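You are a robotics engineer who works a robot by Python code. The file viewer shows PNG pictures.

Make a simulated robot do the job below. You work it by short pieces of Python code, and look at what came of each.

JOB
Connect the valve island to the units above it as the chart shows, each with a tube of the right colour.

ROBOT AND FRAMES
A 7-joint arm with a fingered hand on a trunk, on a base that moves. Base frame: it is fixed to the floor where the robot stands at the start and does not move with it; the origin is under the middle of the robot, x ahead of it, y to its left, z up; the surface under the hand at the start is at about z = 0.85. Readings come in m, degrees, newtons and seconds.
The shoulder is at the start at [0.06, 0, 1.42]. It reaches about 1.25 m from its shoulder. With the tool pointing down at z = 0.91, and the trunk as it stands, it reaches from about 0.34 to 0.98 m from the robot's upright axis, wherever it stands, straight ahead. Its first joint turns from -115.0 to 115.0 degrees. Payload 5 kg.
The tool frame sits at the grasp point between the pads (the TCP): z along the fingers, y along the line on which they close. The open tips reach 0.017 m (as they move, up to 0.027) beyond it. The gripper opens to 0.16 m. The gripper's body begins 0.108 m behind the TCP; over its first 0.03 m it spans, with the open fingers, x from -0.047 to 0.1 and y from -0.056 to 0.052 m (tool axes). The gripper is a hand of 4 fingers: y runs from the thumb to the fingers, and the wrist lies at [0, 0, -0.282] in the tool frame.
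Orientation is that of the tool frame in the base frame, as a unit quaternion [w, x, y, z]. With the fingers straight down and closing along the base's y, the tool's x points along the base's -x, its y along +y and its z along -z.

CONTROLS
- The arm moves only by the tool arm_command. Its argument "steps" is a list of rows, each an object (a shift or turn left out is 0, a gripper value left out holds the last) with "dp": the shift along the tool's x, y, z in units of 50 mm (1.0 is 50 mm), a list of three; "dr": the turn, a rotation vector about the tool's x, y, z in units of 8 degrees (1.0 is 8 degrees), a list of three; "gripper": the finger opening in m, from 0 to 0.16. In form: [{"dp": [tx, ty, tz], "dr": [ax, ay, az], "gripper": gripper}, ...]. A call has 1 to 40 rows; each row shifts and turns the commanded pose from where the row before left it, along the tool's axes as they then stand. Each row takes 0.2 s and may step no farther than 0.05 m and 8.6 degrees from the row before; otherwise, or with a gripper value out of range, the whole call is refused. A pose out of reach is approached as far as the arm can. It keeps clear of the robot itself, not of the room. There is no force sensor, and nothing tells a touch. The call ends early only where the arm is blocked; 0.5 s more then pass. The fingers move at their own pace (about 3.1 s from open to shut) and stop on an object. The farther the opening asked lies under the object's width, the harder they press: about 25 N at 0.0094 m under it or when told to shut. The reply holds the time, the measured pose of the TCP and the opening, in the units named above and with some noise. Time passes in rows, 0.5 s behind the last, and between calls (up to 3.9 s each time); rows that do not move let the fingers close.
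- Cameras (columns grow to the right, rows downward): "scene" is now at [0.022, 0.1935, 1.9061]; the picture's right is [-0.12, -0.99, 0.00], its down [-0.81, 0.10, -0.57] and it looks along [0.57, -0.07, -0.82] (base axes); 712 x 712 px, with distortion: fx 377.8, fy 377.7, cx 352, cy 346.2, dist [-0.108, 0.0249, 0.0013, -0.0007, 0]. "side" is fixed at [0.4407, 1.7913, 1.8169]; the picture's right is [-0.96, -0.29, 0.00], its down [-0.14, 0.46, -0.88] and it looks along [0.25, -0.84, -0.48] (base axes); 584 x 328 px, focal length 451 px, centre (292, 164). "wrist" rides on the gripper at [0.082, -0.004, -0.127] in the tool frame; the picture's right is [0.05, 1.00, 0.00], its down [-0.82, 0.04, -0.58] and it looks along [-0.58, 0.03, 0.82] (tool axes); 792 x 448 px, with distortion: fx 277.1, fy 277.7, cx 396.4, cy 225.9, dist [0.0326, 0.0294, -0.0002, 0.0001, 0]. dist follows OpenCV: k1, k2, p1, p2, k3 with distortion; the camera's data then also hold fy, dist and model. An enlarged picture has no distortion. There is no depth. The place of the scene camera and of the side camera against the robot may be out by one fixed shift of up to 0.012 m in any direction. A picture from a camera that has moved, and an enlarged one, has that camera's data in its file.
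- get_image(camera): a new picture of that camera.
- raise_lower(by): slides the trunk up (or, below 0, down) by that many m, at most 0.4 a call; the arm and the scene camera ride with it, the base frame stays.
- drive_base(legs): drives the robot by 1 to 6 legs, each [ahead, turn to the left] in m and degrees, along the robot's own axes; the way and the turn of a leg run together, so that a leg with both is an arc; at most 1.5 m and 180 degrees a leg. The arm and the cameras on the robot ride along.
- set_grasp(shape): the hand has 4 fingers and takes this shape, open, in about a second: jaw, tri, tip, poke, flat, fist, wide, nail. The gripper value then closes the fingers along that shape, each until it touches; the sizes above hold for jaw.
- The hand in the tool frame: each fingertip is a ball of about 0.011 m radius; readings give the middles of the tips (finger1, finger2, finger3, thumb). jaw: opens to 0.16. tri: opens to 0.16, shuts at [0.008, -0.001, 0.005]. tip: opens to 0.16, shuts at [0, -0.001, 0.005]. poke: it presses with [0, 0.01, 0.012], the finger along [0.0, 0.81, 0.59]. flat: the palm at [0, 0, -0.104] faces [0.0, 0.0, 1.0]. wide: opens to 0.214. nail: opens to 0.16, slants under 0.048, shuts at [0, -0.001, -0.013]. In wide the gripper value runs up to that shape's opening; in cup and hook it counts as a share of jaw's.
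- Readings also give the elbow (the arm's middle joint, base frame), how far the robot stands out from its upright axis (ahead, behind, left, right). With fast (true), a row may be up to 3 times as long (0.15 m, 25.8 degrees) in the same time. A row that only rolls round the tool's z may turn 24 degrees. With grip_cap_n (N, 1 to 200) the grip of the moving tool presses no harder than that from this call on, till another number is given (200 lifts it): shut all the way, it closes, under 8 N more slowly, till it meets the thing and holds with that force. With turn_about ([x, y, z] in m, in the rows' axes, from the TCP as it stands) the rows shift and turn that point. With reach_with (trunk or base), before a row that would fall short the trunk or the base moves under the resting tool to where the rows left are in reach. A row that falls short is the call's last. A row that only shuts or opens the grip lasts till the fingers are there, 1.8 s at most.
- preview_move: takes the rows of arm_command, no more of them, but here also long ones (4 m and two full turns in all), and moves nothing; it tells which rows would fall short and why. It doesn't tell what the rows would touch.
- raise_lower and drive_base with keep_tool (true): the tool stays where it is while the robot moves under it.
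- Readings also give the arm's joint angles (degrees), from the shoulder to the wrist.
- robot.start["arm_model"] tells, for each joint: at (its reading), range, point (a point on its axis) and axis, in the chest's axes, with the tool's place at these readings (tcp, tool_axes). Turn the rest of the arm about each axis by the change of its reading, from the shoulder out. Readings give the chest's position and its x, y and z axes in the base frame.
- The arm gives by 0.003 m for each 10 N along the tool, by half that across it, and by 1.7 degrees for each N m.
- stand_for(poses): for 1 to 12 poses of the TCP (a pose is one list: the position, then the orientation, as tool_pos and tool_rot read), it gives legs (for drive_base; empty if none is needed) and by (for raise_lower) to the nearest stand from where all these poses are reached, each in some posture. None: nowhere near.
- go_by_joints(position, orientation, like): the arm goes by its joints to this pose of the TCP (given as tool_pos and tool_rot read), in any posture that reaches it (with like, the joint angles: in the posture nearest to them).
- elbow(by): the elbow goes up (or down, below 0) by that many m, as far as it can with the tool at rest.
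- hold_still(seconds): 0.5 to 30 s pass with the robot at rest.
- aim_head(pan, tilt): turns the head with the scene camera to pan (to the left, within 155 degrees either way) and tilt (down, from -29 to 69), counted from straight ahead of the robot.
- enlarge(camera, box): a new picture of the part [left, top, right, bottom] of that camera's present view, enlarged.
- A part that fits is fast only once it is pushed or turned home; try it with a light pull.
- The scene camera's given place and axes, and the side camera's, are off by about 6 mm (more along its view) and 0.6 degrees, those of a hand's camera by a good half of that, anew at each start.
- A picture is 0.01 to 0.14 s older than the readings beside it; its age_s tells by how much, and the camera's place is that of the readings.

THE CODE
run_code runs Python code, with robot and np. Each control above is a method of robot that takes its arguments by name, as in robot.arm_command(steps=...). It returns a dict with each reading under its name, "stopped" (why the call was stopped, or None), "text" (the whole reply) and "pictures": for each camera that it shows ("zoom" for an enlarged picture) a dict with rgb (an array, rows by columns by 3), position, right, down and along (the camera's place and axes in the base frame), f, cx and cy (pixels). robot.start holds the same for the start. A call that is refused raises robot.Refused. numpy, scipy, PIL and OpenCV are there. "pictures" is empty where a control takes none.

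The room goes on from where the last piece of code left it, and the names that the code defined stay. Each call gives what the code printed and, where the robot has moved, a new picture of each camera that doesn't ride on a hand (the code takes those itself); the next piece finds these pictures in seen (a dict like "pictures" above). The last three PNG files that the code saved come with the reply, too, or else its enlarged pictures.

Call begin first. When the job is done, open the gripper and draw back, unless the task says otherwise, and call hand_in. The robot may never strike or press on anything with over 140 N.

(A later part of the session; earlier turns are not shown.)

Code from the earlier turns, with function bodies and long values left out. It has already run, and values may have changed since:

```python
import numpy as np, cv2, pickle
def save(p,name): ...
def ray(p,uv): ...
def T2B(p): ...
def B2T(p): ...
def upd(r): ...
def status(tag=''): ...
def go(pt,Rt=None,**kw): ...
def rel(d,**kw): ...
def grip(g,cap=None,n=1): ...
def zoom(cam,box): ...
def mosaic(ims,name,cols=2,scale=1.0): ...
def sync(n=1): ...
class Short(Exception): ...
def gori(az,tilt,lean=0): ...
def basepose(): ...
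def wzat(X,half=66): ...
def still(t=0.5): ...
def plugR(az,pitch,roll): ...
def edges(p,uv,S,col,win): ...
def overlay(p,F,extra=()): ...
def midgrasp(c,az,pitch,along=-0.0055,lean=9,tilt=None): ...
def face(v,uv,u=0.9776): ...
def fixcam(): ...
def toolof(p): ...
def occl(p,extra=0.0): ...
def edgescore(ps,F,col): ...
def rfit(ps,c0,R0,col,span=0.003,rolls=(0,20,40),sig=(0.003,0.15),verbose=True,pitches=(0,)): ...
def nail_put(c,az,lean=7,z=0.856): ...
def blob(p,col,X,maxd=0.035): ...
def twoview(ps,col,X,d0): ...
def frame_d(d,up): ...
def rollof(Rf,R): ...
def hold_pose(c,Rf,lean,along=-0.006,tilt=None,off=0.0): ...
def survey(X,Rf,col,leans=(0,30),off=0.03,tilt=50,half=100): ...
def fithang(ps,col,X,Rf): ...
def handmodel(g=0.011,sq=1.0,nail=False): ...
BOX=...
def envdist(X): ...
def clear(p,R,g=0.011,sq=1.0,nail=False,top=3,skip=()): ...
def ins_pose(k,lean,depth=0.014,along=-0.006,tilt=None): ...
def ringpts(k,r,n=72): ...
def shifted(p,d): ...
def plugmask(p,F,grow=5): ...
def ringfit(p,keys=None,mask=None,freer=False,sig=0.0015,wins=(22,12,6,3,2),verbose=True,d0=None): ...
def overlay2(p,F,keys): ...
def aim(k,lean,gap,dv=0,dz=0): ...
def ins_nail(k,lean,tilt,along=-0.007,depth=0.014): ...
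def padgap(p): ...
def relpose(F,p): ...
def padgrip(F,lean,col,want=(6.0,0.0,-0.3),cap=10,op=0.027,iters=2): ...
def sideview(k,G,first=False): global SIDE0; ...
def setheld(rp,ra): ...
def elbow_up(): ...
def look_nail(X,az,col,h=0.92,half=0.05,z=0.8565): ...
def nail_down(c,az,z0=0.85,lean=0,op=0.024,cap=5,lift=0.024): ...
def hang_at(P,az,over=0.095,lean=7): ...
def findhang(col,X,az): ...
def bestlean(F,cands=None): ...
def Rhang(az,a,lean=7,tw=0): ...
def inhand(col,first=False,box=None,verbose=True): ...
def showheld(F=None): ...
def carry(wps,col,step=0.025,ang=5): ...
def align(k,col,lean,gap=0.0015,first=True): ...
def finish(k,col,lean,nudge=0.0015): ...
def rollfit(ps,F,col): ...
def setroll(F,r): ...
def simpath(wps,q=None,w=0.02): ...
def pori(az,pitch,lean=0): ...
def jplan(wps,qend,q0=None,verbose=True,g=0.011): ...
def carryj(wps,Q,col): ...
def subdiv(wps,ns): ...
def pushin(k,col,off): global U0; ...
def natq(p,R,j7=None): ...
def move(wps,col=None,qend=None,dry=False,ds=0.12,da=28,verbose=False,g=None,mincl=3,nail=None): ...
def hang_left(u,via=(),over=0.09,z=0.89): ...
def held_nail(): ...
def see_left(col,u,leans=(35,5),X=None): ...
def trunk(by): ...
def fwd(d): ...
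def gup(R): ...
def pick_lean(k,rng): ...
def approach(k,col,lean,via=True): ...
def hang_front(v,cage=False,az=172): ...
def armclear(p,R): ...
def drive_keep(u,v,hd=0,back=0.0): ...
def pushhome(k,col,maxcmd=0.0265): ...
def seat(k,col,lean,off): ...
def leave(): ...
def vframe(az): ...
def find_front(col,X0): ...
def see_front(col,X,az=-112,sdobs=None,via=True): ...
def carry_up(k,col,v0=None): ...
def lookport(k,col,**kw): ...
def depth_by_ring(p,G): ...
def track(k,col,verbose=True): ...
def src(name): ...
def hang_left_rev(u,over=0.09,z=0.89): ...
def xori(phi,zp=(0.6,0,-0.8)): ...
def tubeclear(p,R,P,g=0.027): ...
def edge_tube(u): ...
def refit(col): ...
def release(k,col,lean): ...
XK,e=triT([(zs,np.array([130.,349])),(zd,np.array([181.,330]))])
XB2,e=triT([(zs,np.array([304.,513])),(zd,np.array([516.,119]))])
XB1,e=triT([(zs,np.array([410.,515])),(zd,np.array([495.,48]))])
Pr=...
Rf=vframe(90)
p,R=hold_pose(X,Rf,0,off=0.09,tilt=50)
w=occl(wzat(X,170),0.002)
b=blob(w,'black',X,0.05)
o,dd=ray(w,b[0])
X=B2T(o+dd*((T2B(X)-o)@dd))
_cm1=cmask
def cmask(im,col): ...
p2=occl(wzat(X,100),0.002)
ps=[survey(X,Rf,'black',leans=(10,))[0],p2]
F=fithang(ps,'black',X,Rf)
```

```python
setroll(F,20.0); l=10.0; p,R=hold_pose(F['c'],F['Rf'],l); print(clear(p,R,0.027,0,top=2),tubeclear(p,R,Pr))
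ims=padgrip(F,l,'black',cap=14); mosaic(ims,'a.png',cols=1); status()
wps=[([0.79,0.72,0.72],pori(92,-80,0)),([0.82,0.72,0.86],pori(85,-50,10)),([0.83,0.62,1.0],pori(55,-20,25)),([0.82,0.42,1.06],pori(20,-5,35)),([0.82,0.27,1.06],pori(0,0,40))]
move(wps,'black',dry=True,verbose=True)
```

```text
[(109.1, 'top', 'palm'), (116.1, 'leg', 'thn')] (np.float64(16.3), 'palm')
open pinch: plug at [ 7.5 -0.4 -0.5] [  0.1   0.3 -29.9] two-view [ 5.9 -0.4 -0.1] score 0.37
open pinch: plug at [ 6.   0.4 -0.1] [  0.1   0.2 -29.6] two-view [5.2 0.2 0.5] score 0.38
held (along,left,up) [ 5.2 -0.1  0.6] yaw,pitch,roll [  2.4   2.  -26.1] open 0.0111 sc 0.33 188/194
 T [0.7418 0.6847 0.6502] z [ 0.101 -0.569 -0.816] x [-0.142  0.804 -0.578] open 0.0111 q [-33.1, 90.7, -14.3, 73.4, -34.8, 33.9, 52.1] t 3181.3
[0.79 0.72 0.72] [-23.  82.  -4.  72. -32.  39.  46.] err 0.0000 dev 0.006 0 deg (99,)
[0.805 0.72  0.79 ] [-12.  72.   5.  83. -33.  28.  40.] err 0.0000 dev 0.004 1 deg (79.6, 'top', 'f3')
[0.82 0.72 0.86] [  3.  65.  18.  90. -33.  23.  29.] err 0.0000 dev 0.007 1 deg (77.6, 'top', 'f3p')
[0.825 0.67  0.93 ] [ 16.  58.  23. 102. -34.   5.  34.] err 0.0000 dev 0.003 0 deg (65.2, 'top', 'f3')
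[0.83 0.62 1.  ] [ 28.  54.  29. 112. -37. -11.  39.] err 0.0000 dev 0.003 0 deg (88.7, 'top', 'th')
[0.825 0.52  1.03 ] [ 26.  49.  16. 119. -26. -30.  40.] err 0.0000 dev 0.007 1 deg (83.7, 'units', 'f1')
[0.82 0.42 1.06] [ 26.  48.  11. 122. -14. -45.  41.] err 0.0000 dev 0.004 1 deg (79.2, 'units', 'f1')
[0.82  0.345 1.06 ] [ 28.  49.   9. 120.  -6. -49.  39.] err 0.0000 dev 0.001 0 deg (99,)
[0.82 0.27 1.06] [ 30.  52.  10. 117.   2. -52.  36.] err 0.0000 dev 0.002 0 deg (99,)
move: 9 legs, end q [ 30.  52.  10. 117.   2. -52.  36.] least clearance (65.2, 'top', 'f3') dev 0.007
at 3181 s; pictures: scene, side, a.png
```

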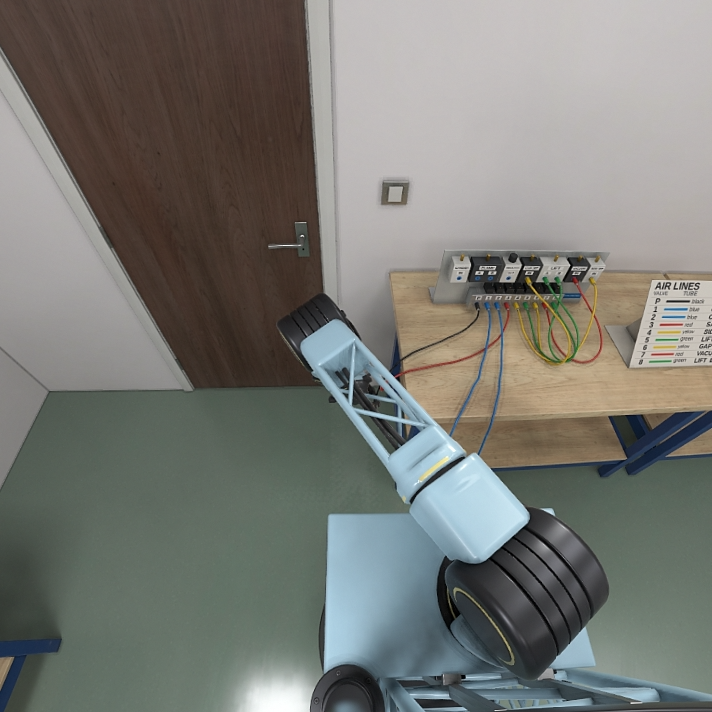

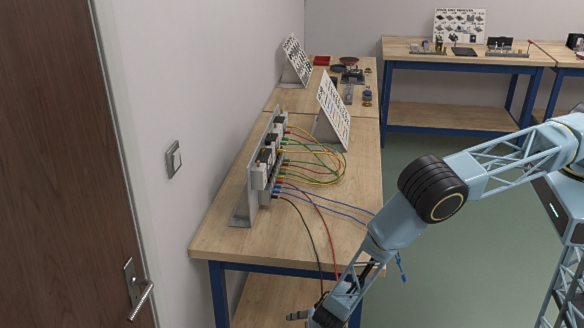

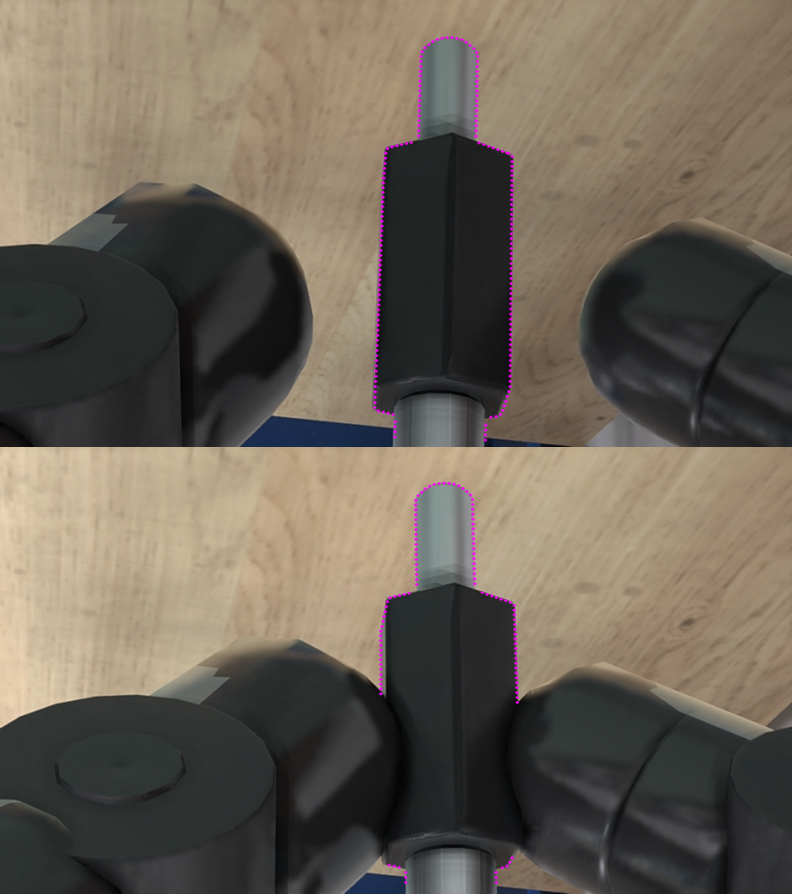

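```python
wps=[([0.79,0.72,0.72],pori(92,-80,0)),([0.81,0.77,0.88],pori(88,-50,10)),([0.83,0.66,1.05],pori(58,-20,25)),([0.82,0.44,1.09],pori(22,-5,35)),([0.82,0.27,1.07],pori(0,0,40))]
ims=move(wps,'black'); mosaic(ims[-4:],'a.png',scale=0.6); save(zoom('side',[230,100,450,328]),'c.png')
```

```text
move: 9 legs, end q [ 23.  50.   1. 118.   1. -52.  43.] least clearance (93.4, 'units', 'f3') dev 0.012
held (along,left,up) [ 5.4 -0.   0.3] yaw,pitch,roll [  2.3   2.1 -25.8] open 0.011 sc 0.36 188/194
held (along,left,up) [ 5.3 -0.3  0.8] yaw,pitch,roll [ 2.6  4.2 29. ] open 0.011 sc 0.25 170/196
held (along,left,up) [ 5.3 -0.1  0.8] yaw,pitch,roll [  1.6   6.3 -26.1] open 0.011 sc 0.32 166/167
held (along,left,up) [ 5.7 -0.4  0.1] yaw,pitch,roll [ 2.3  7.6 29.6] open 0.011 sc 0.22 175/196
held (along,left,up) [ 5.6 -0.3  0.8] yaw,pitch,roll [ 2.1  7.4 29. ] open 0.011 sc 0.24 168/202
at 3198 s; pictures: scene, side, a.png, c.png
```

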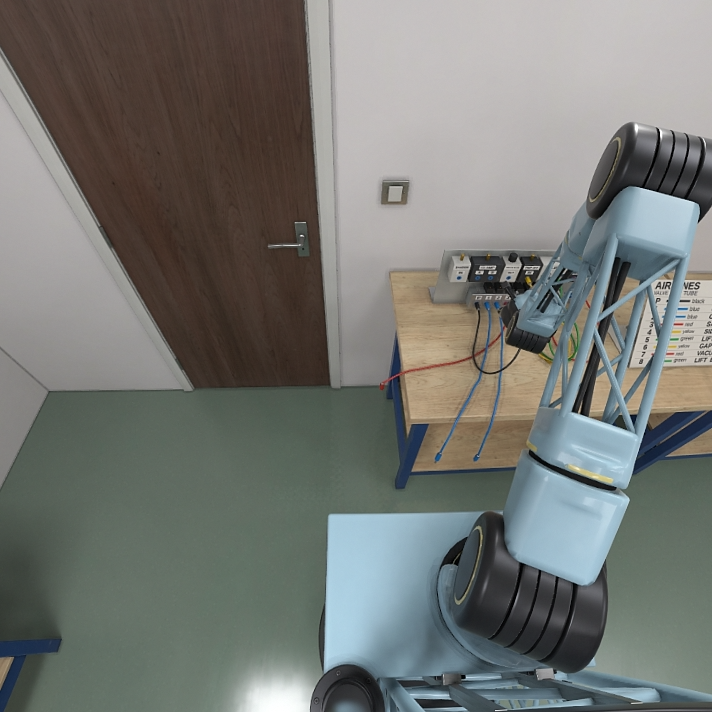

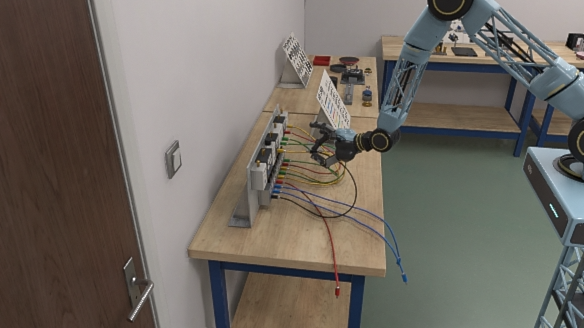

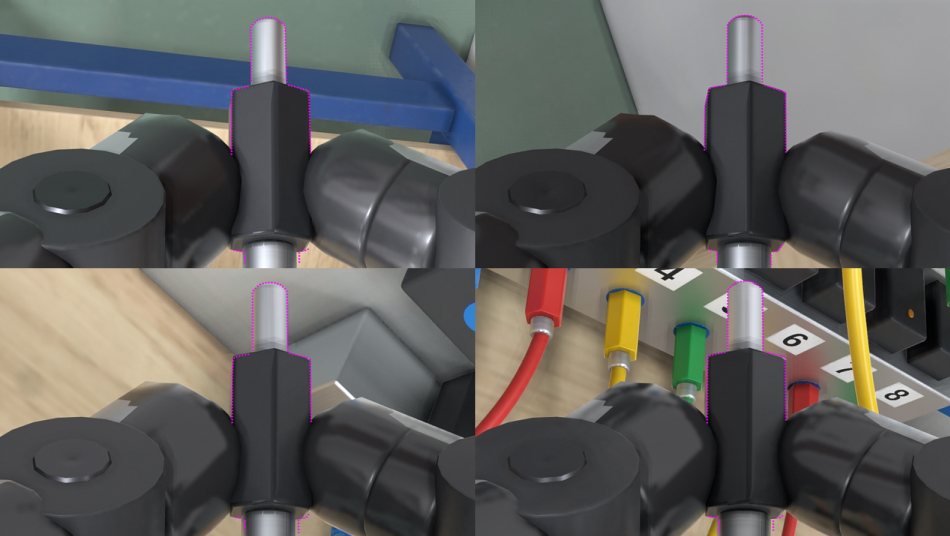

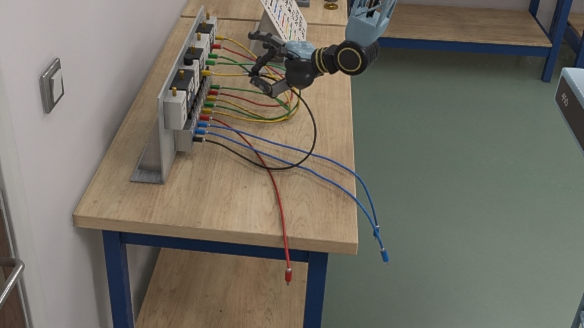

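```python
print({k:(np.round(a,3).tolist(),np.round(b,3).tolist()) for k,(a,b) in BOX.items()})
for l_ in (36,42,48,54): print(l_,clear(*aim('REG',l_,-0.014),top=6))
```

```text
{'top': ([0.559, -0.585, 0.81], [1.2, 0.604, 0.85]), 'apron': ([0.6, -0.54, 0.73], [1.17, 0.56, 0.81]), 'leg': ([0.6, 0.51, 0.0], [0.66, 0.56, 0.81]), 'island': ([0.977, 0.005, 0.867], [1.025, 0.343, 0.942]), 'sol': ([0.982, 0.017, 0.94], [1.025, 0.296, 0.958]), 'units': ([0.977, -0.091, 0.996], [1.025, 0.439, 1.078]), 'brass': ([0.997, -0.07, 1.07], [1.007, 0.415, 1.093]), 'knob': ([0.991, 0.228, 1.07], [1.013, 0.25, 1.092]), 'plate': ([1.025, -0.106, 0.85], [1.031, 0.472, 1.092]), 'foot': ([1.025, -0.106, 0.85], [1.11, 0.472, 0.856]), 'wall': ([1.208, -2.0, 0.0], [1.4, 2.0, 3.0])}
36 [(-0.9, 'units', 'f1'), (10.1, 'brass', 'f1'), (28.4, 'plugGAP', 'f3'), (32.6, 'knob', 'f1p'), (33.5, 'sol', 'thn'), (38.0, 'plugLA', 'f3')]
42 [(3.1, 'units', 'thn'), (10.1, 'brass', 'f1'), (27.5, 'knob', 'f1p'), (32.4, 'sol', 'thn'), (32.6, 'plugGAP', 'f2n'), (38.1, 'plate', 'f1')]
48 [(3.7, 'units', 'thn'), (11.2, 'brass', 'f1'), (23.8, 'knob', 'f1p'), (31.6, 'sol', 'thn'), (33.6, 'plugGAP', 'f2n'), (38.7, 'plate', 'f1')]
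54 [(4.3, 'units', 'thn'), (12.9, 'brass', 'f1'), (19.5, 'knob', 'f1'), (31.0, 'sol', 'thn'), (34.9, 'plugGAP', 'f2n'), (39.6, 'plate', 'f1')]
at 3198 s; pictures: none, as the robot has not moved
```

```python
lean=47; off=approach('REG','black',lean,via=False); print(off)
```

```text
held (along,left,up) [ 5.5 -0.3  0.8] yaw,pitch,roll [ 2.3  8.1 28.8] open 0.011 sc 0.27 181/203
spare [0.0297, 0.0945, 0.0034] [-0.0306, 0.0952, 0.004] [(3.5, 'units', 'thn'), (10.9, 'brass', 'f1'), (24.0, 'knob', 'f1p'), (31.7, 'sol', 'thn')]
held (along,left,up) [ 5.6 -0.1  0.3] yaw,pitch,roll [ 1.8  9.3 28.9] open 0.011 sc 0.16 131/149
rings ['2', '3', 'CB', 'REG', 'GAP', 'LA', 'LB', 'VAC'] shift mm [-1.33  0.01  1.38] n 293 inl 215 rms 0.61 
rings ['3', 'REG', 'GAP'] shift mm [-1.19  0.26  1.34] n 124 inl 99 rms 0.48 
tip - port (u,v,z) mm [-6.9   0.22  0.38] az,pitch [0.9 1.4] t 3202.0
held (along,left,up) [ 5.4 -0.4  0.9] yaw,pitch,roll [ 2.8  8.1 29.6] open 0.011 sc 0.18 114/129
rings ['2', 'CB', 'REG', 'GAP', 'LA', 'LB', 'VAC'] shift mm [-0.43 -0.34 -0.51] n 266 inl 203 rms 0.6 
rings ['REG', 'GAP'] shift mm [-0.38 -0.07 -0.53] n 90 inl 72 rms 0.43 
tip - port (u,v,z) mm [-1.34 -0.48 -0.53] az,pitch [ 0.5 -0.1] t 3203.4
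held (along,left,up) [ 5.6 -0.   0.3] yaw,pitch,roll [  1.8   9.4 -29.8] open 0.011 sc 0.14 122/129
rings ['2', 'CB', 'REG', 'GAP', 'LA', 'LB', 'VAC'] shift mm [-0.45 -0.26  0.2 ] n 269 inl 218 rms 0.49 
rings ['REG', 'GAP'] shift mm [-0.34 -0.06  0.19] n 89 inl 77 rms 0.36 
tip - port (u,v,z) mm [-1.16 -0.7   0.16] az,pitch [0.8 1.6] t 3204.3
held (along,left,up) [ 5.1 -0.6  1.5] yaw,pitch,roll [  3.3   9.  -27.8] open 0.011 sc 0.17 111/153
rings ['2', 'CB', 'REG', 'GAP', 'LA', 'LB', 'VAC'] shift mm [-0.88 -1.1  -0.14] n 262 inl 204 rms 0.48 
rings ['REG', 'GAP'] shift mm [-0.81 -0.86 -0.11] n 90 inl 75 rms 0.37 
tip - port (u,v,z) mm [-1.35  1.21  0.53] az,pitch [1.5 0.1] t 3205.3
held (along,left,up) [ 5.7 -0.1  0.2] yaw,pitch,roll [ 1.8  9.9 28.3] open 0.011 sc 0.14 120/138
rings ['2', 'CB', 'REG', 'GAP', 'LA', 'LB', 'VAC'] shift mm [-0.25  0.73 -0.23] n 270 inl 216 rms 0.49 
rings ['REG', 'GAP'] shift mm [-0.15  0.94 -0.21] n 90 inl 77 rms 0.36 
tip - port (u,v,z) mm [-2.33 -1.12 -0.45] az,pitch [1.1 1.9] t 3206.4
 T [0.9407 0.2416 1.0152] z [ 0.732 -0.519 -0.441] x [0.68  0.515 0.522] open 0.011 q [12.9, 61.6, -4.5, 95.0, 23.3, -40.4, 29.4] t 3206.4
rings ['5', '6', 'CA', 'CB', 'REG', 'GAP'] shift mm [-9.19 18.39  9.85] n 279 inl 185 rms 0.47 
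[-0.0023 -0.0011 -0.0004]
at 3206 s; pictures: scene, side, a.png
```

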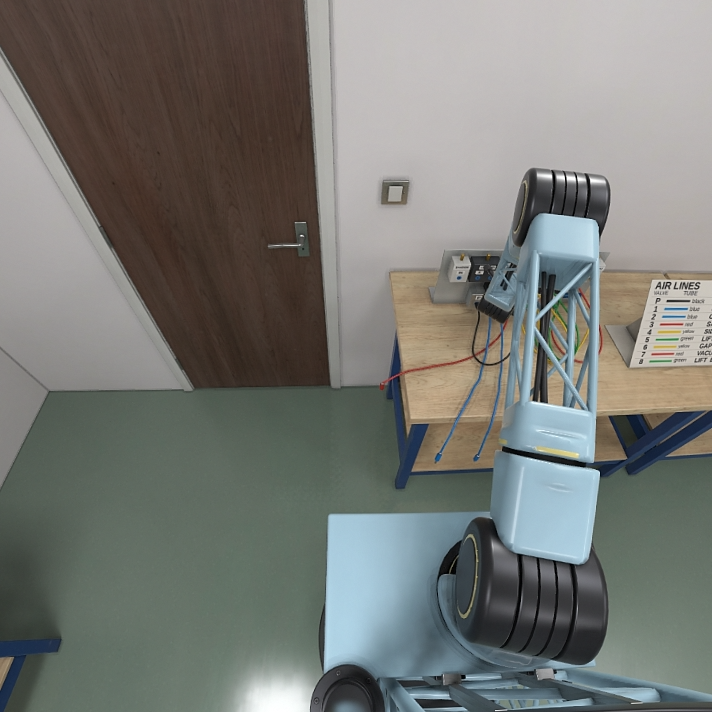

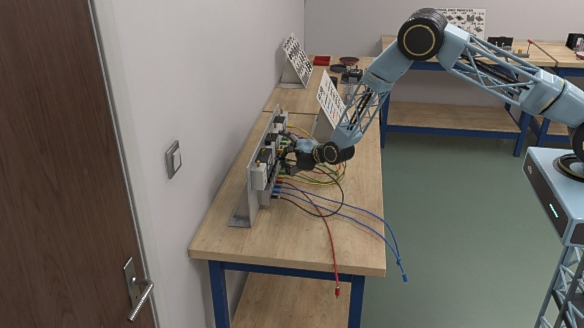

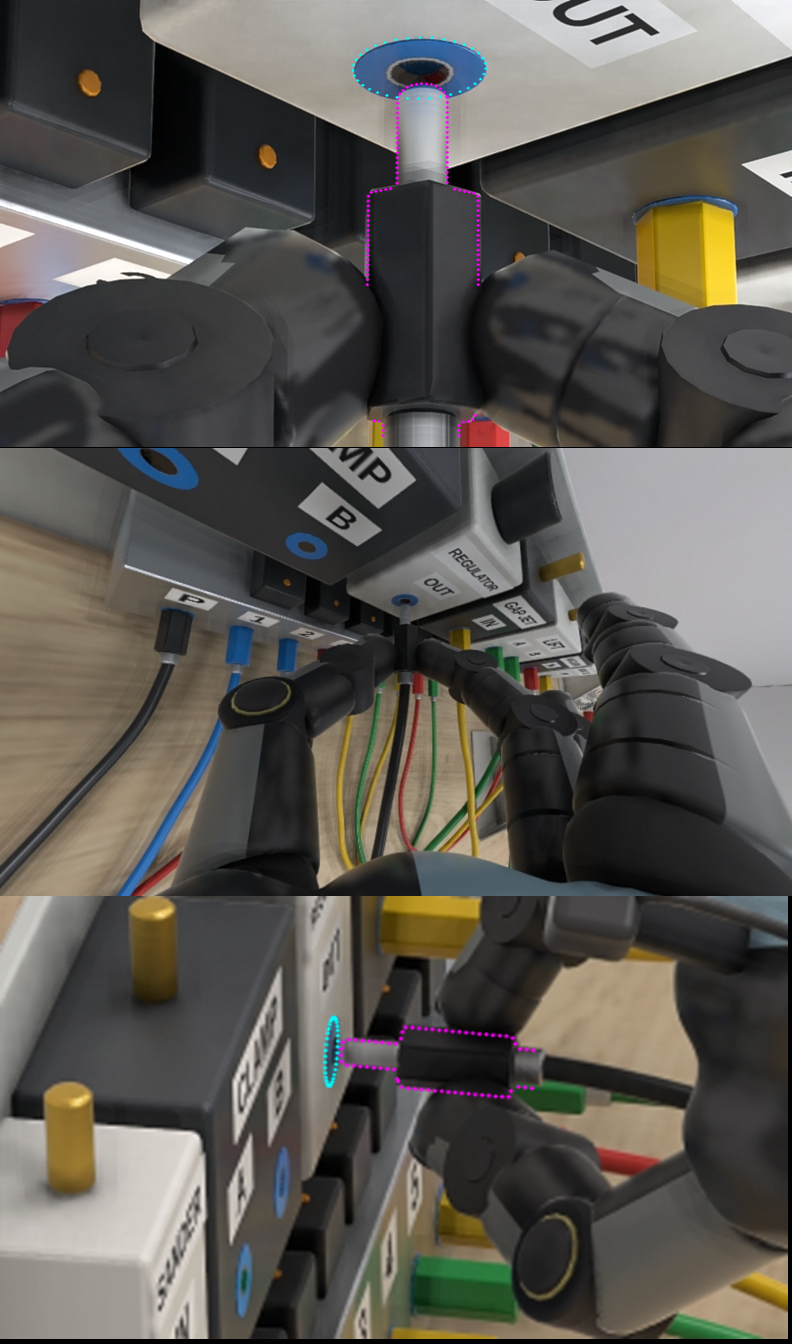

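```python
rel([0,0.0006,0.0003],step=0.002); still(); seat('REG','black',lean,np.array([-0.0022,0,0]))
```

```text
depth 2.1 own ring 1.7 (0.26) tip v,z [-1.2 -0.7] az,pitch [-2.  -0.9] slip [-0.1  0.4  0.3] cmd 3.0 sc 0.13 open 0.011
depth 4.8 own ring 4.4 (0.24) tip v,z [-1.1 -0.5] az,pitch [-1.6  0.9] slip [-0.4  0.4  0.6] cmd 7.5 sc 0.21 open 0.0111
depth 7.3 own ring 7.6 (0.21) tip v,z [-0.   0.7] az,pitch [0.5 1.3] slip [-0.7  0.5  1.2] cmd 10.5 sc 0.28 open 0.0104
depth 8.3 own ring 8.6 (0.21) tip v,z [-0.1  0.7] az,pitch [-0.7  1.7] slip [-0.9  0.4  1.4] cmd 13.5 sc 0.32 open 0.0104
depth 9.2 own ring 9.5 (0.22) tip v,z [-0.3  0.6] az,pitch [-0.8  1.7] slip [-1.   0.1  1.3] cmd 15.5 sc 0.33 open 0.0105
depth 12.0 own ring 12.3 (0.30) tip v,z [-0.4  0.7] az,pitch [-0.6  1.7] slip [-0.9  0.1  1.2] cmd 17.5 sc 0.33 open 0.0106
depth 14.0? own ring 15.0 (0.27) tip v,z [-1.2  1.9] az,pitch [1.2 2.9] slip [ 1.  -1.4 -0. ] cmd 19.5 sc 0.33 open 0.0106
depth 14.1? own ring 14.9 (0.27) tip v,z [-1.6  1.6] az,pitch [1.  2.7] slip [ 0.8 -1.7 -0.2] cmd 21.5 sc 0.33 open 0.0105
cmd depth 21.5
depth 14.6 own ring 14.9 (0.26) tip v,z [-0.4  0.8] az,pitch [0.7 2.6] slip [ 1.4 -0.4  0.5] cmd 10.3 sc 0.33 open 0.0106
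{'8': 'green', '7': 'red', 'VAC': 'red', '6': 'yellow', '5': 'green', 'LB': 'green', '4': 'yellow', 'LA': 'green', 'SIDE': 'yellow', '3': 'red', '2': 'blue', '1': 'blue', 'P': 'black', 'GAP': 'yellow', 'REG': 'black'}
at 3220 s; pictures: scene, side, b.png, a.png
```

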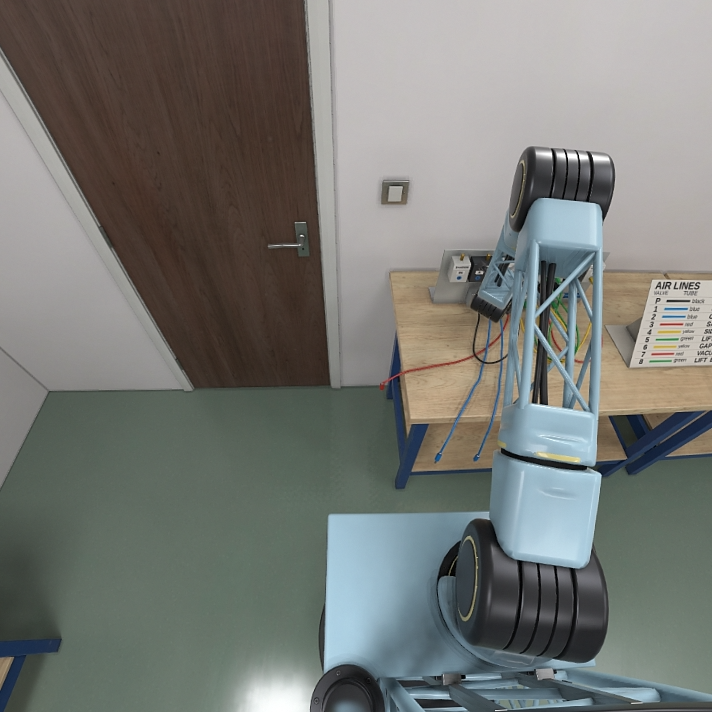

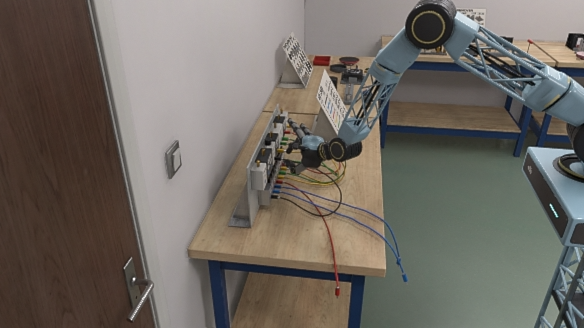

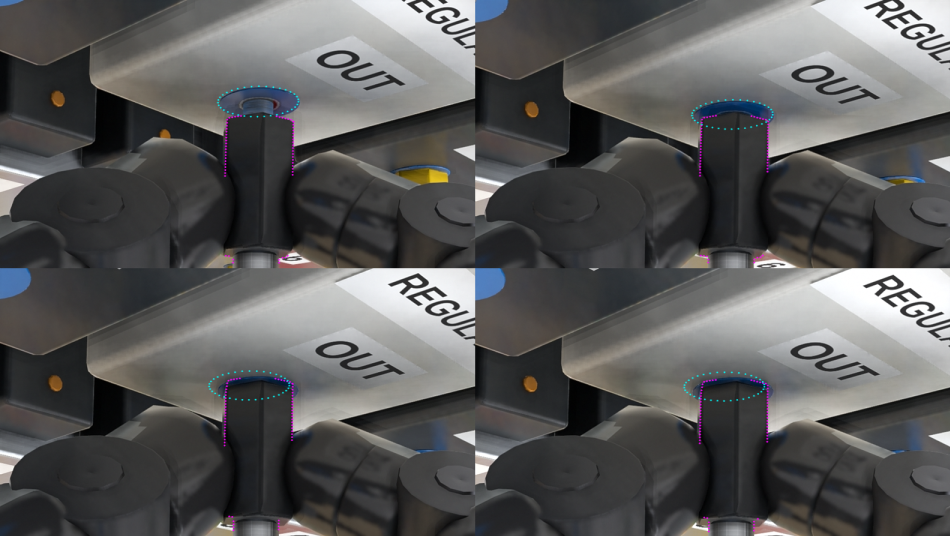

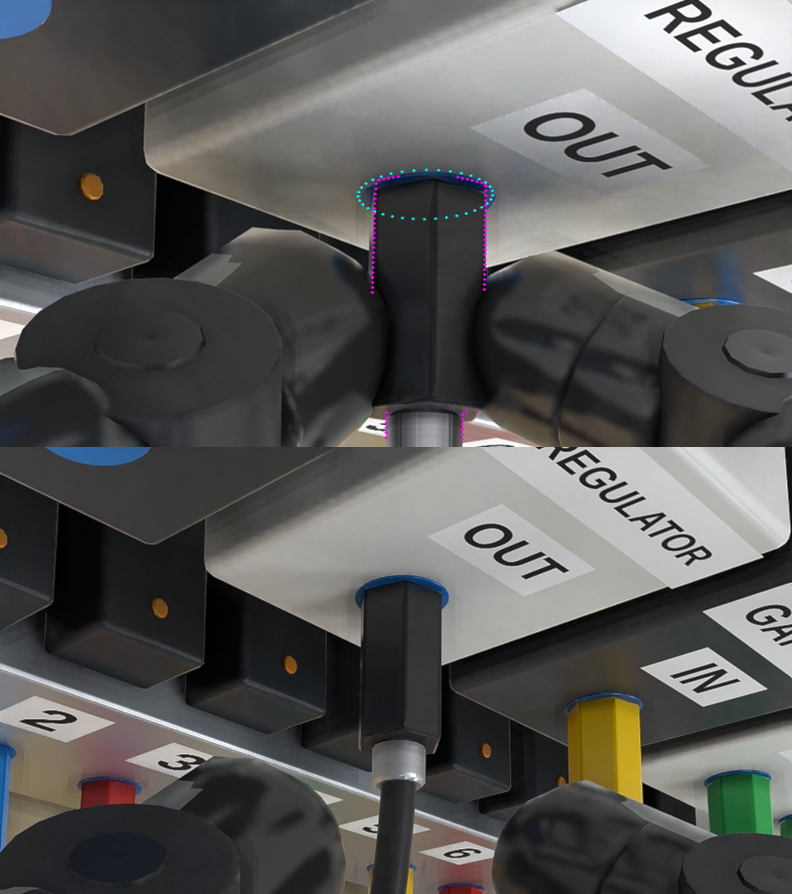

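```python
leave(); move([([0.62,0.55,1.12],gori(70,5,0))]); upd(robot.drive_base(legs=[[-0.10,0]])); sync(); print(basepose()); grip(0.075,n=2)
zs=zoom('scene',[380,260,600,480]); save(zs,'a.png'); save(zoom('side',[230,100,450,328]),'c.png')
X=XB2+[0,-0.005,-0.008]; Pb=np.array([XB1+[0,0,z] for z in np.linspace(-0.025,0.02,8)]+[XB1+[0,0,0.02]+(np.array([0.54,0.375,0.853])-XB1-[0,0,0.02])*t for t in np.linspace(0,1,8)])
Rf=vframe(165)
for l_ in (-30,-14,0,14,30):
    p,R=hold_pose(X,Rf,l_); p2,R2=hold_pose(X,Rf,l_,off=0.03,tilt=50); print(l_,clear(p,R,0.027,0,top=1),clear(p2,R2,0.075,0,top=1),tubeclear(p2,R2,Pb,0.075),natq(p,R,j7=-40).round(0))
print(natq(*hold_pose(X,Rf,0,off=0.09,tilt=50),j7=-40).round(0))
```

```text
move: 2 legs, end q [ 23.  35.   5. 118.   5.  -4.  61.] least clearance (81.1, 'units', 'thn') dev 0.007
move: 3 legs, end q [  9.  26.   3. 123.   7.  30.   7.] least clearance (99,) dev 0.003
(array([-0.0737,  0.6003,  1.3452]), np.float64(-1.6402866469939472))
-30 [(-0.9, 'top', 'f3p')] [(17.9, 'top', 'f3p')] (np.float64(103.9), 'thn') [-14.  76.  -6. 123.  33. -45. -63.]
-14 [(15.2, 'top', 'f3p')] [(44.4, 'top', 'f3')] (np.float64(87.6), 'thn') [ -8.  77.  -5. 126.  18. -54. -69.]
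0 [(38.9, 'top', 'f3p')] [(67.9, 'top', 'f3')] (np.float64(74.2), 'thn') [ -6.  78.  -8. 127.   4. -59. -73.]
14 [(64.1, 'top', 'f3p')] [(92.6, 'top', 'f3')] (np.float64(61.9), 'thm') [ -2.  79. -11. 127. -10. -61. -79.]
30 [(71.6, 'top', 'thp')] [(97.1, 'top', 'thp')] (np.float64(38.5), 'thp') [ 13.  77.  -4. 125. -25. -56. -99.]
[ -3.  86.  -3. 134.   9. -79. -77.]
at 3235 s; pictures: scene, side, a.png, c.png
```

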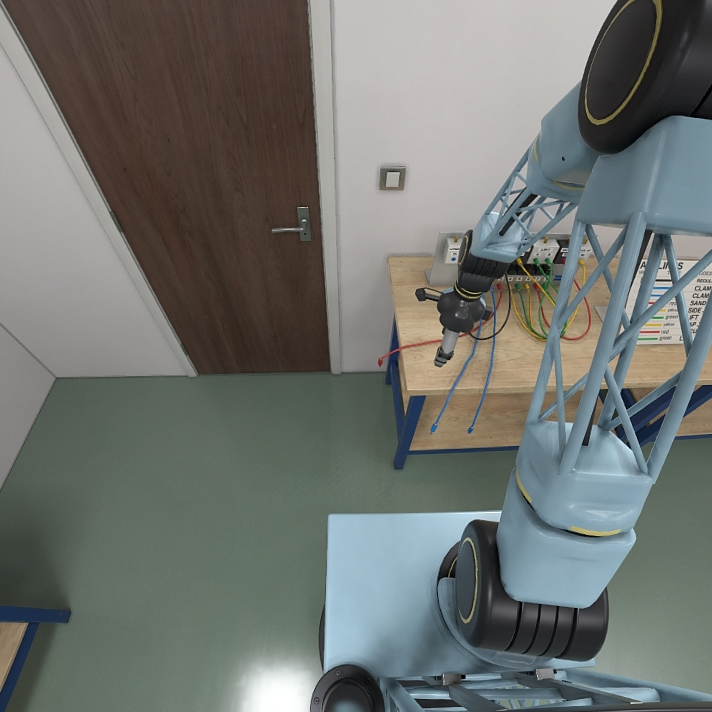

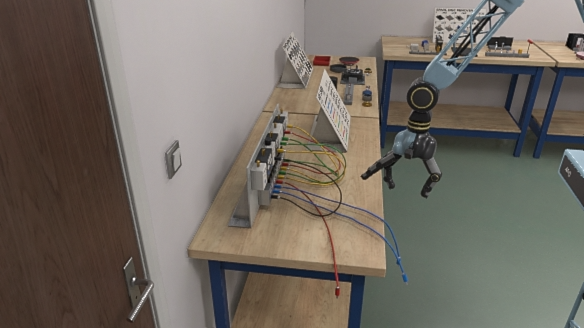

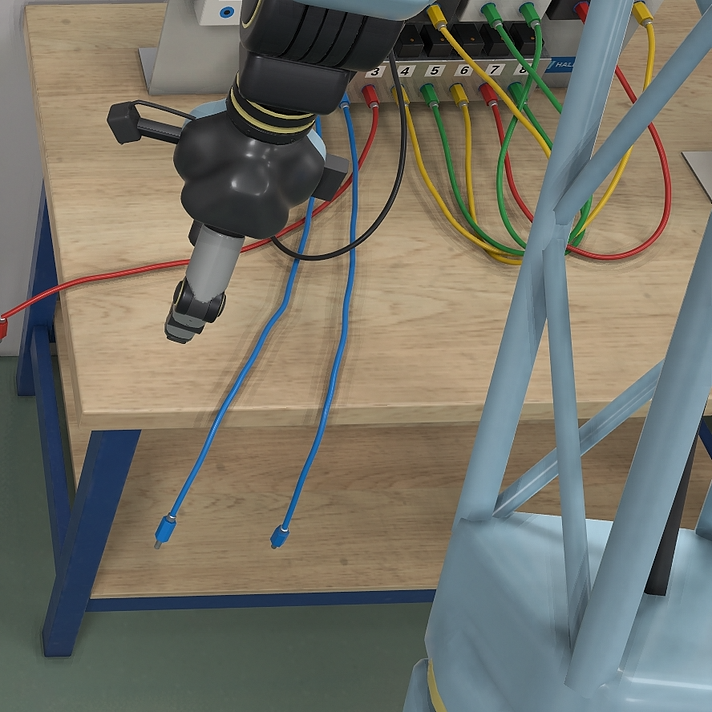

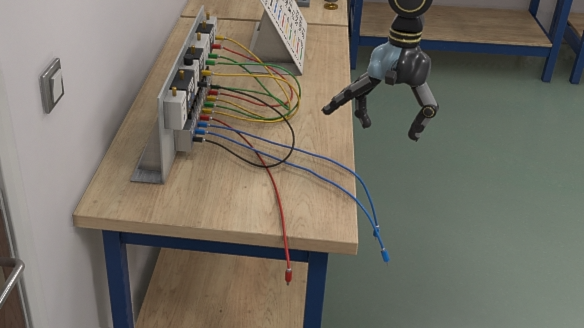

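```python
def see_v(col,X,az,leans=(-12,14),j7=-70,pitch=-90):
    Rf=plugR(az,pitch,0); p,R=hold_pose(X,Rf,0,off=0.07,tilt=50); p1=p+[0,0,0.17]
    move([([0.52,p[1],1.05],gori((az+70)/2,0,0)),(p1,R)],g=0.075,qend=natq(p1,R,j7=j7)); go(p,R,grip=0.075,step=0.03); still(1.0)
    w=occl(wzat(X,170),0.002); b=blob(w,col,X,0.05)
    if b is None: save(w,'a.png'); print('not found'); raise Short()
    o,dd=ray(w,b[0]); X=B2T(o+dd*((T2B(X)-o)@dd)); print('first guess',X)
    ps=survey(X,Rf,col,leans=leans); F=fithang(ps,col,X,Rf); r,pk=rollfit(ps,F,col)
    if pk>3: setroll(F,r)
    mosaic([overlay(p,F) for p in ps],'a.png',cols=1)
    for l in -(F['roll']+30)+60*np.arange(0,2):
        p,R=hold_pose(F['c'],F['Rf'],l); print('lean',l,clear(p,R,0.027,0,top=2),clear(p,R,0.011,1,top=1),natq(p,R,j7=j7).round(0))
    return F
F=see_v('blue',X,172)
```

```text
OUT OF REACH [0.4494 0.5268 0.9583] [ 18.  45.  15. 143.  24. -35. -99.]
Traceback (most recent call last):
  File "code297", line 13, in <module>
    F=see_v('blue',X,172)
  File "code297", line 3, in see_v
    move([([0.52,p[1],1.05],gori((az+70)/2,0,0)),(p1,R)],g=0.075,qend=natq(p1,R,j7=j7)); go(p,R,grip=0.075,step=0.03); still(1.0)
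    ~~~~^^^^^^^^^^^^^^^^^^^^^^^^^^^^^^^^^^^^^^^^^^^^^^^^^^^^^^^^^^^^^^^^^^^^^^^^^^^^^^^
Short
at 3235 s; pictures: none, as the robot has not moved
```

```python
trunk(0.12); upd(robot.drive_base(legs=[[-0.05,0]])); sync(); print(basepose())
F=see_v('blue',X,172)
```

```text
(array([-0.1229,  0.6014,  1.463 ]), np.float64(-1.6289068612935682))
move: 8 legs, end q [  2.  75.  -4. 135.  -1. -70. -85.] least clearance (99,) dev 0.007
first guess [0.4872 0.5128 0.7372]
twoview c [0.4778 0.5138 0.7398] [0.0, 0.0] d [-0.3314  0.2676 -0.9047]
hang c [0.4803 0.5136 0.7389] az,pitch [144.1 -63.2] roll -29.7 n 353 295 [(-5, 0.2), (-30, 0.22), (-30, 0.22), (-5, 0.2)]
roll by inner edges -30.0 (outline -30) peak/median 20.1
lean 0.0 [(28.4, 'top', 'f3'), (81.7, 'apron', 'f3p')] [(32.7, 'top', 'f3p')] [ 27.  85.  12. 102. -18. -14. -91.]
lean 60.0 [(16.3, 'top', 'palm'), (53.2, 'apron', 'thp')] [(16.3, 'top', 'palm')] [  57.  104.   40.   79.  -24.   36. -167.]
at 3257 s; pictures: scene, side, a.png
```

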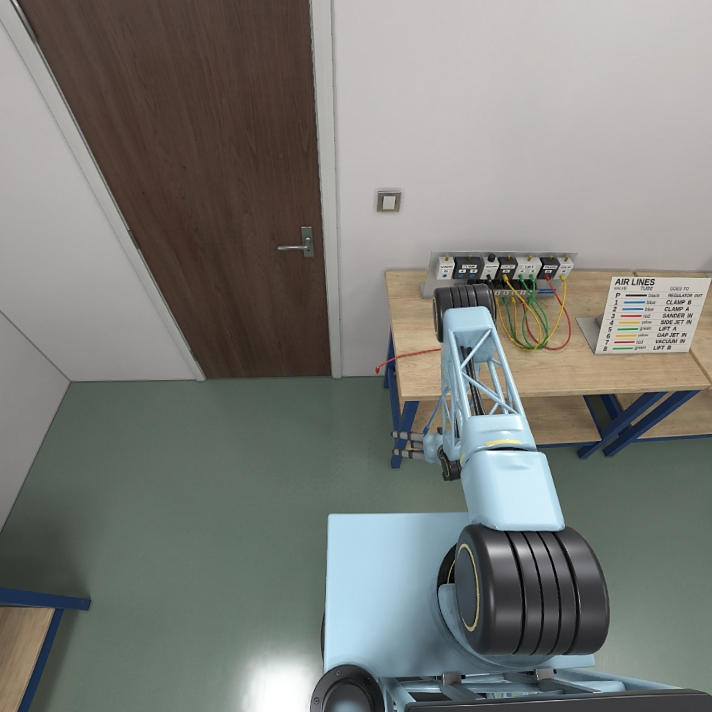

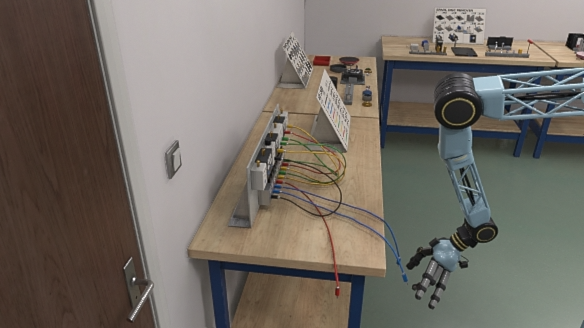

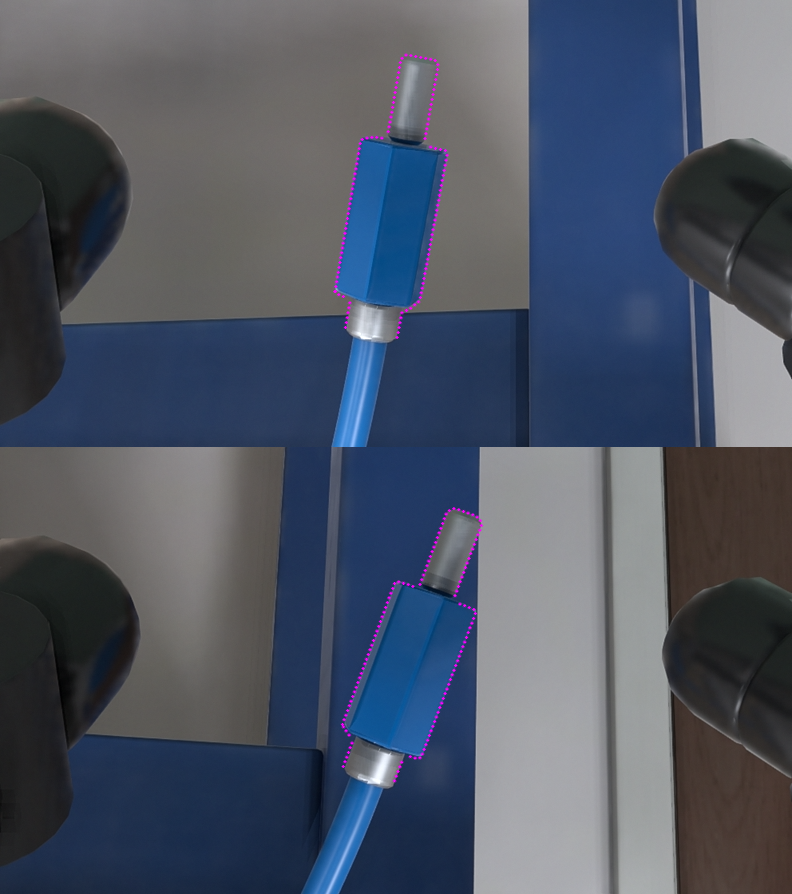

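```python
p0,R=hold_pose(F['c'],F['Rf'],0.0,off=0.035); go(p0,R,grip=0.06,step=0.02)
ims=padgrip(F,0.0,'blue',cap=16); mosaic(ims,'a.png',cols=1); status()
wps=[([0.475,0.53,0.86],pori(145,-50,0)),([0.54,0.54,1.0],pori(110,-28,10)),([0.67,0.48,1.08],pori(55,-12,25)),([0.81,0.34,1.08],pori(5,0,38))]
move(wps,'blue',dry=True,verbose=True)
```

```text
open pinch: plug at [ 5.2 -1.4  0.2] [ 0.1 -1.8 28.3] two-view [ 6.6 -0.8 -0.6] score 0.26
open pinch: plug at [ 6.1  0.3 -0.5] [ 0.1 -1.  29.5] two-view [7.4 0.6 1.5] score 0.27
held (along,left,up) [ 6.3  0.8 -1.8] yaw,pitch,roll [ 2.4 -0.  29.5] open 0.0086 sc 0.26 174/182
 T [0.4818 0.5114 0.7512] z [ 0.227  0.201 -0.953] x [-0.964  0.182 -0.192] open 0.0086 q [18.0, 83.0, 2.9, 102.3, -42.1, -18.7, -58.7] t 3263.3
[0.478 0.521 0.805] [ 14.  76.   4. 105. -36.  -5. -47.] err 0.0000 dev 0.003 0 deg (5.5, 'top', 'f3')
[0.475 0.53  0.86 ] [ 14.  70.   8. 105. -32.  11. -36.] err 0.0000 dev 0.002 0 deg (-5.9, 'top', 'f3')
[0.508 0.535 0.93 ] [ 33.  69.  27. 103. -32.  25. -33.] err 0.0000 dev 0.011 1 deg (-2.3, 'top', 'f3')
[0.54 0.54 1.  ] [ 50.  75.  47. 100. -38.  38. -20.] err 0.0000 dev 0.012 1 deg (71.8, 'top', 'f3')
[0.605 0.51  1.04 ] [  20.   58.   -1.  103. -108.  -39.   89.] err 0.0000 dev 0.108 24 deg (74.7, 'top', 'thn')
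[0.67 0.48 1.08] [ 21.  57.  -0. 106. -75. -41.  78.] err 0.0000 dev 0.008 1 deg (99,)
[0.74 0.41 1.08] [ 19.  60.  -0. 105. -35. -41.  60.] err 0.0000 dev 0.010 1 deg (99,)
[0.81 0.34 1.08] [ 16.  66.   2.  96.   3. -45.  43.] err 0.0000 dev 0.010 1 deg (99,)
move: 14 legs, end q [ 16.  66.   2.  96.   3. -45.  43.] least clearance (-5.6, 'top', 'f3') dev 0.108
at 3263 s; pictures: scene, side, a.png
```

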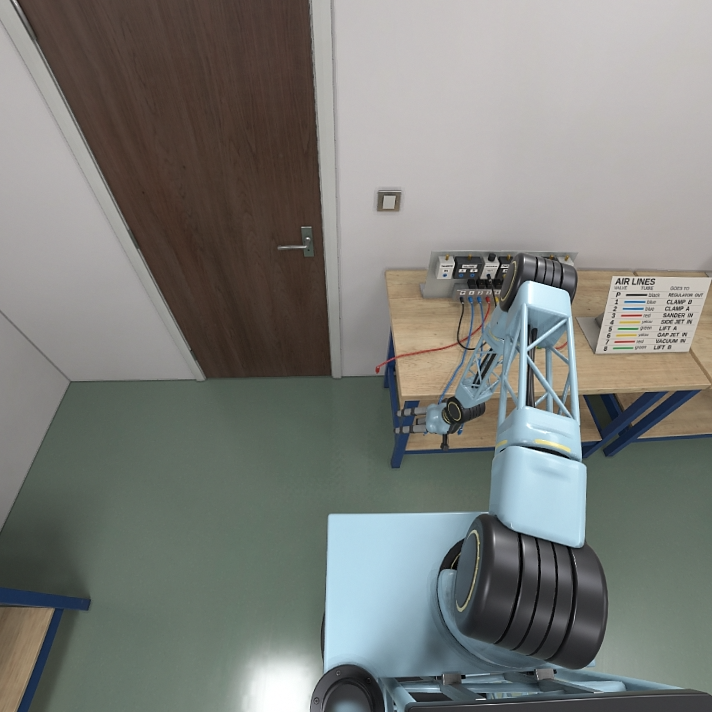

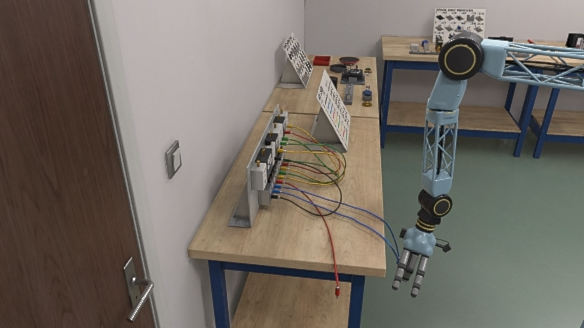

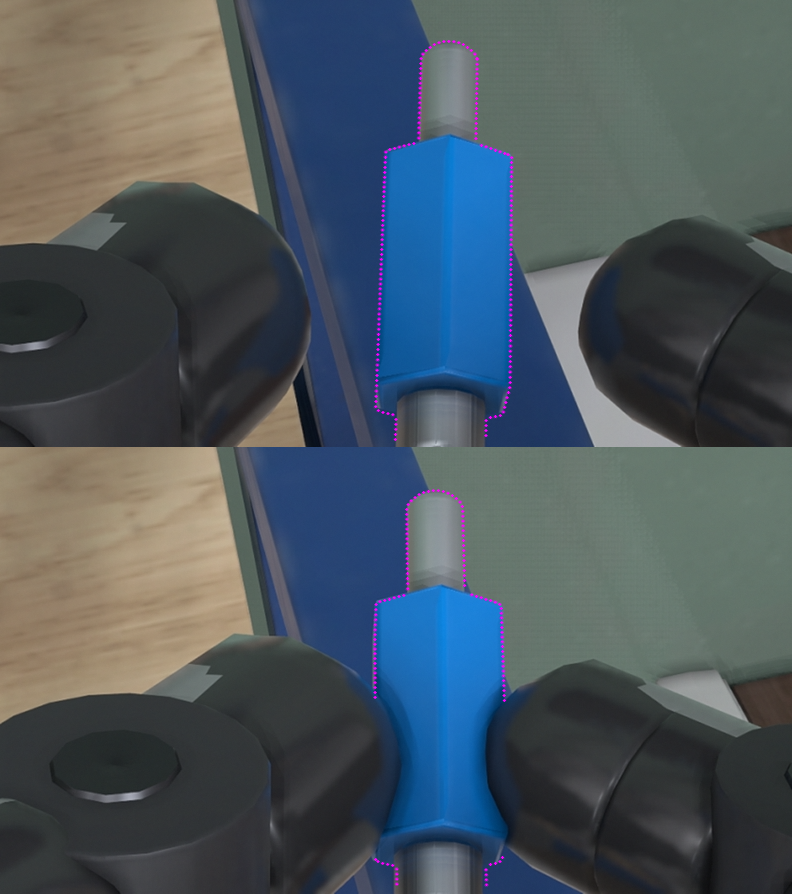

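```python
wps=[([0.46,0.51,0.84],gori(170,-5,0)),([0.47,0.51,0.96],gori(155,-5,0)),([0.55,0.51,1.05],gori(100,0,0)),([0.65,0.47,1.09],gori(40,5,0)),([0.72,0.42,1.09],gori(12,35,8)),([0.81,0.34,1.08],pori(2,0,38))]
move(wps,'blue',dry=True,verbose=True)
```

```text
[0.46 0.51 0.84] [  2.  71.  -6. 112. -33.  -9. -52.] err 0.0000 dev 0.004 1 deg (34.0, 'top', 'f3p')
[0.465 0.51  0.9  ] [  4.  64.  -4. 116. -32.  -6. -48.] err 0.0000 dev 0.001 0 deg (35.2, 'top', 'f3')
[0.47 0.51 0.96] [  5.  57.  -2. 119. -30.  -1. -43.] err 0.0000 dev 0.001 0 deg (53.9, 'top', 'f3')
[0.51  0.51  1.005] [  9.  53.   3. 114. -20.  11. -27.] err 0.0000 dev 0.003 0 deg (99,)
[0.55 0.51 1.05] [ 11.  51.   5. 108. -11.  22.  -9.] err 0.0000 dev 0.002 0 deg (99,)
[0.583 0.497 1.063] [ 12.  51.   5. 103.  -6.  25.   5.] err 0.0000 dev 0.000 0 deg (99,)
[0.617 0.483 1.077] [13. 52.  5. 99. -1. 28. 20.] err 0.0000 dev 0.000 0 deg (99,)
[0.65 0.47 1.09] [13. 53.  4. 94.  2. 30. 36.] err 0.0000 dev 0.000 0 deg (99,)
[0.685 0.445 1.09 ] [ 21.  52.  11. 100.   4.  10.  41.] err 0.0000 dev 0.004 0 deg (99,)
[0.72 0.42 1.09] [ 29.  55.  19. 104.   4. -11.  47.] err 0.0000 dev 0.004 0 deg (99,)
[0.765 0.38  1.085] [ 22.  59.  10. 101.   6. -28.  43.] err 0.0000 dev 0.004 0 deg (99,)
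[0.81 0.34 1.08] [ 17.  66.   5.  96.   9. -45.  39.] err 0.0000 dev 0.004 0 deg (99,)
move: 12 legs, end q [ 17.  66.   5.  96.   9. -45.  39.] least clearance (34.2, 'top', 'f3p') dev 0.005
at 3263 s; pictures: none, as the robot has not moved
```

```python
ims=move(wps,'blue'); mosaic(ims[-4:],'a.png',scale=0.6); save(zoom('side',[230,100,450,328]),'c.png')
for l_ in (42,48,54): print(l_,clear(*aim('CB',l_,-0.014),top=6),natq(*aim('CB',l_,0)).round(0))
```

```text
move: 12 legs, end q [ 17.  66.   5.  96.   9. -45.  39.] least clearance (34.2, 'top', 'f3p') dev 0.005
held (along,left,up) [ 6.7  0.8 -2.1] yaw,pitch,roll [  1.7   1.3 -28.8] open 0.0086 sc 0.31 183/197
held (along,left,up) [ 6.7  0.9 -1.9] yaw,pitch,roll [  1.8   2.6 -29.4] open 0.0086 sc 0.36 188/199
held (along,left,up) [ 6.9  0.9 -2.1] yaw,pitch,roll [  2.5   5.3 -28.2] open 0.0085 sc 0.34 190/203
held (along,left,up) [ 8.1  0.9 -3.5] yaw,pitch,roll [  3.8  11.5 -25.5] open 0.0082 sc 0.32 200/211
held (along,left,up) [ 8.9  0.9 -3.9] yaw,pitch,roll [  3.9  17.2 -23.6] open 0.0082 sc 0.29 212/222
GRIP DOUBTFUL
Traceback (most recent call last):
  File "code301", line 1, in <module>
    ims=move(wps,'blue'); mosaic(ims[-4:],'a.png',scale=0.6); save(zoom('side',[230,100,450,328]),'c.png')
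Short
at 3281 s; pictures: scene, side, a.png
```

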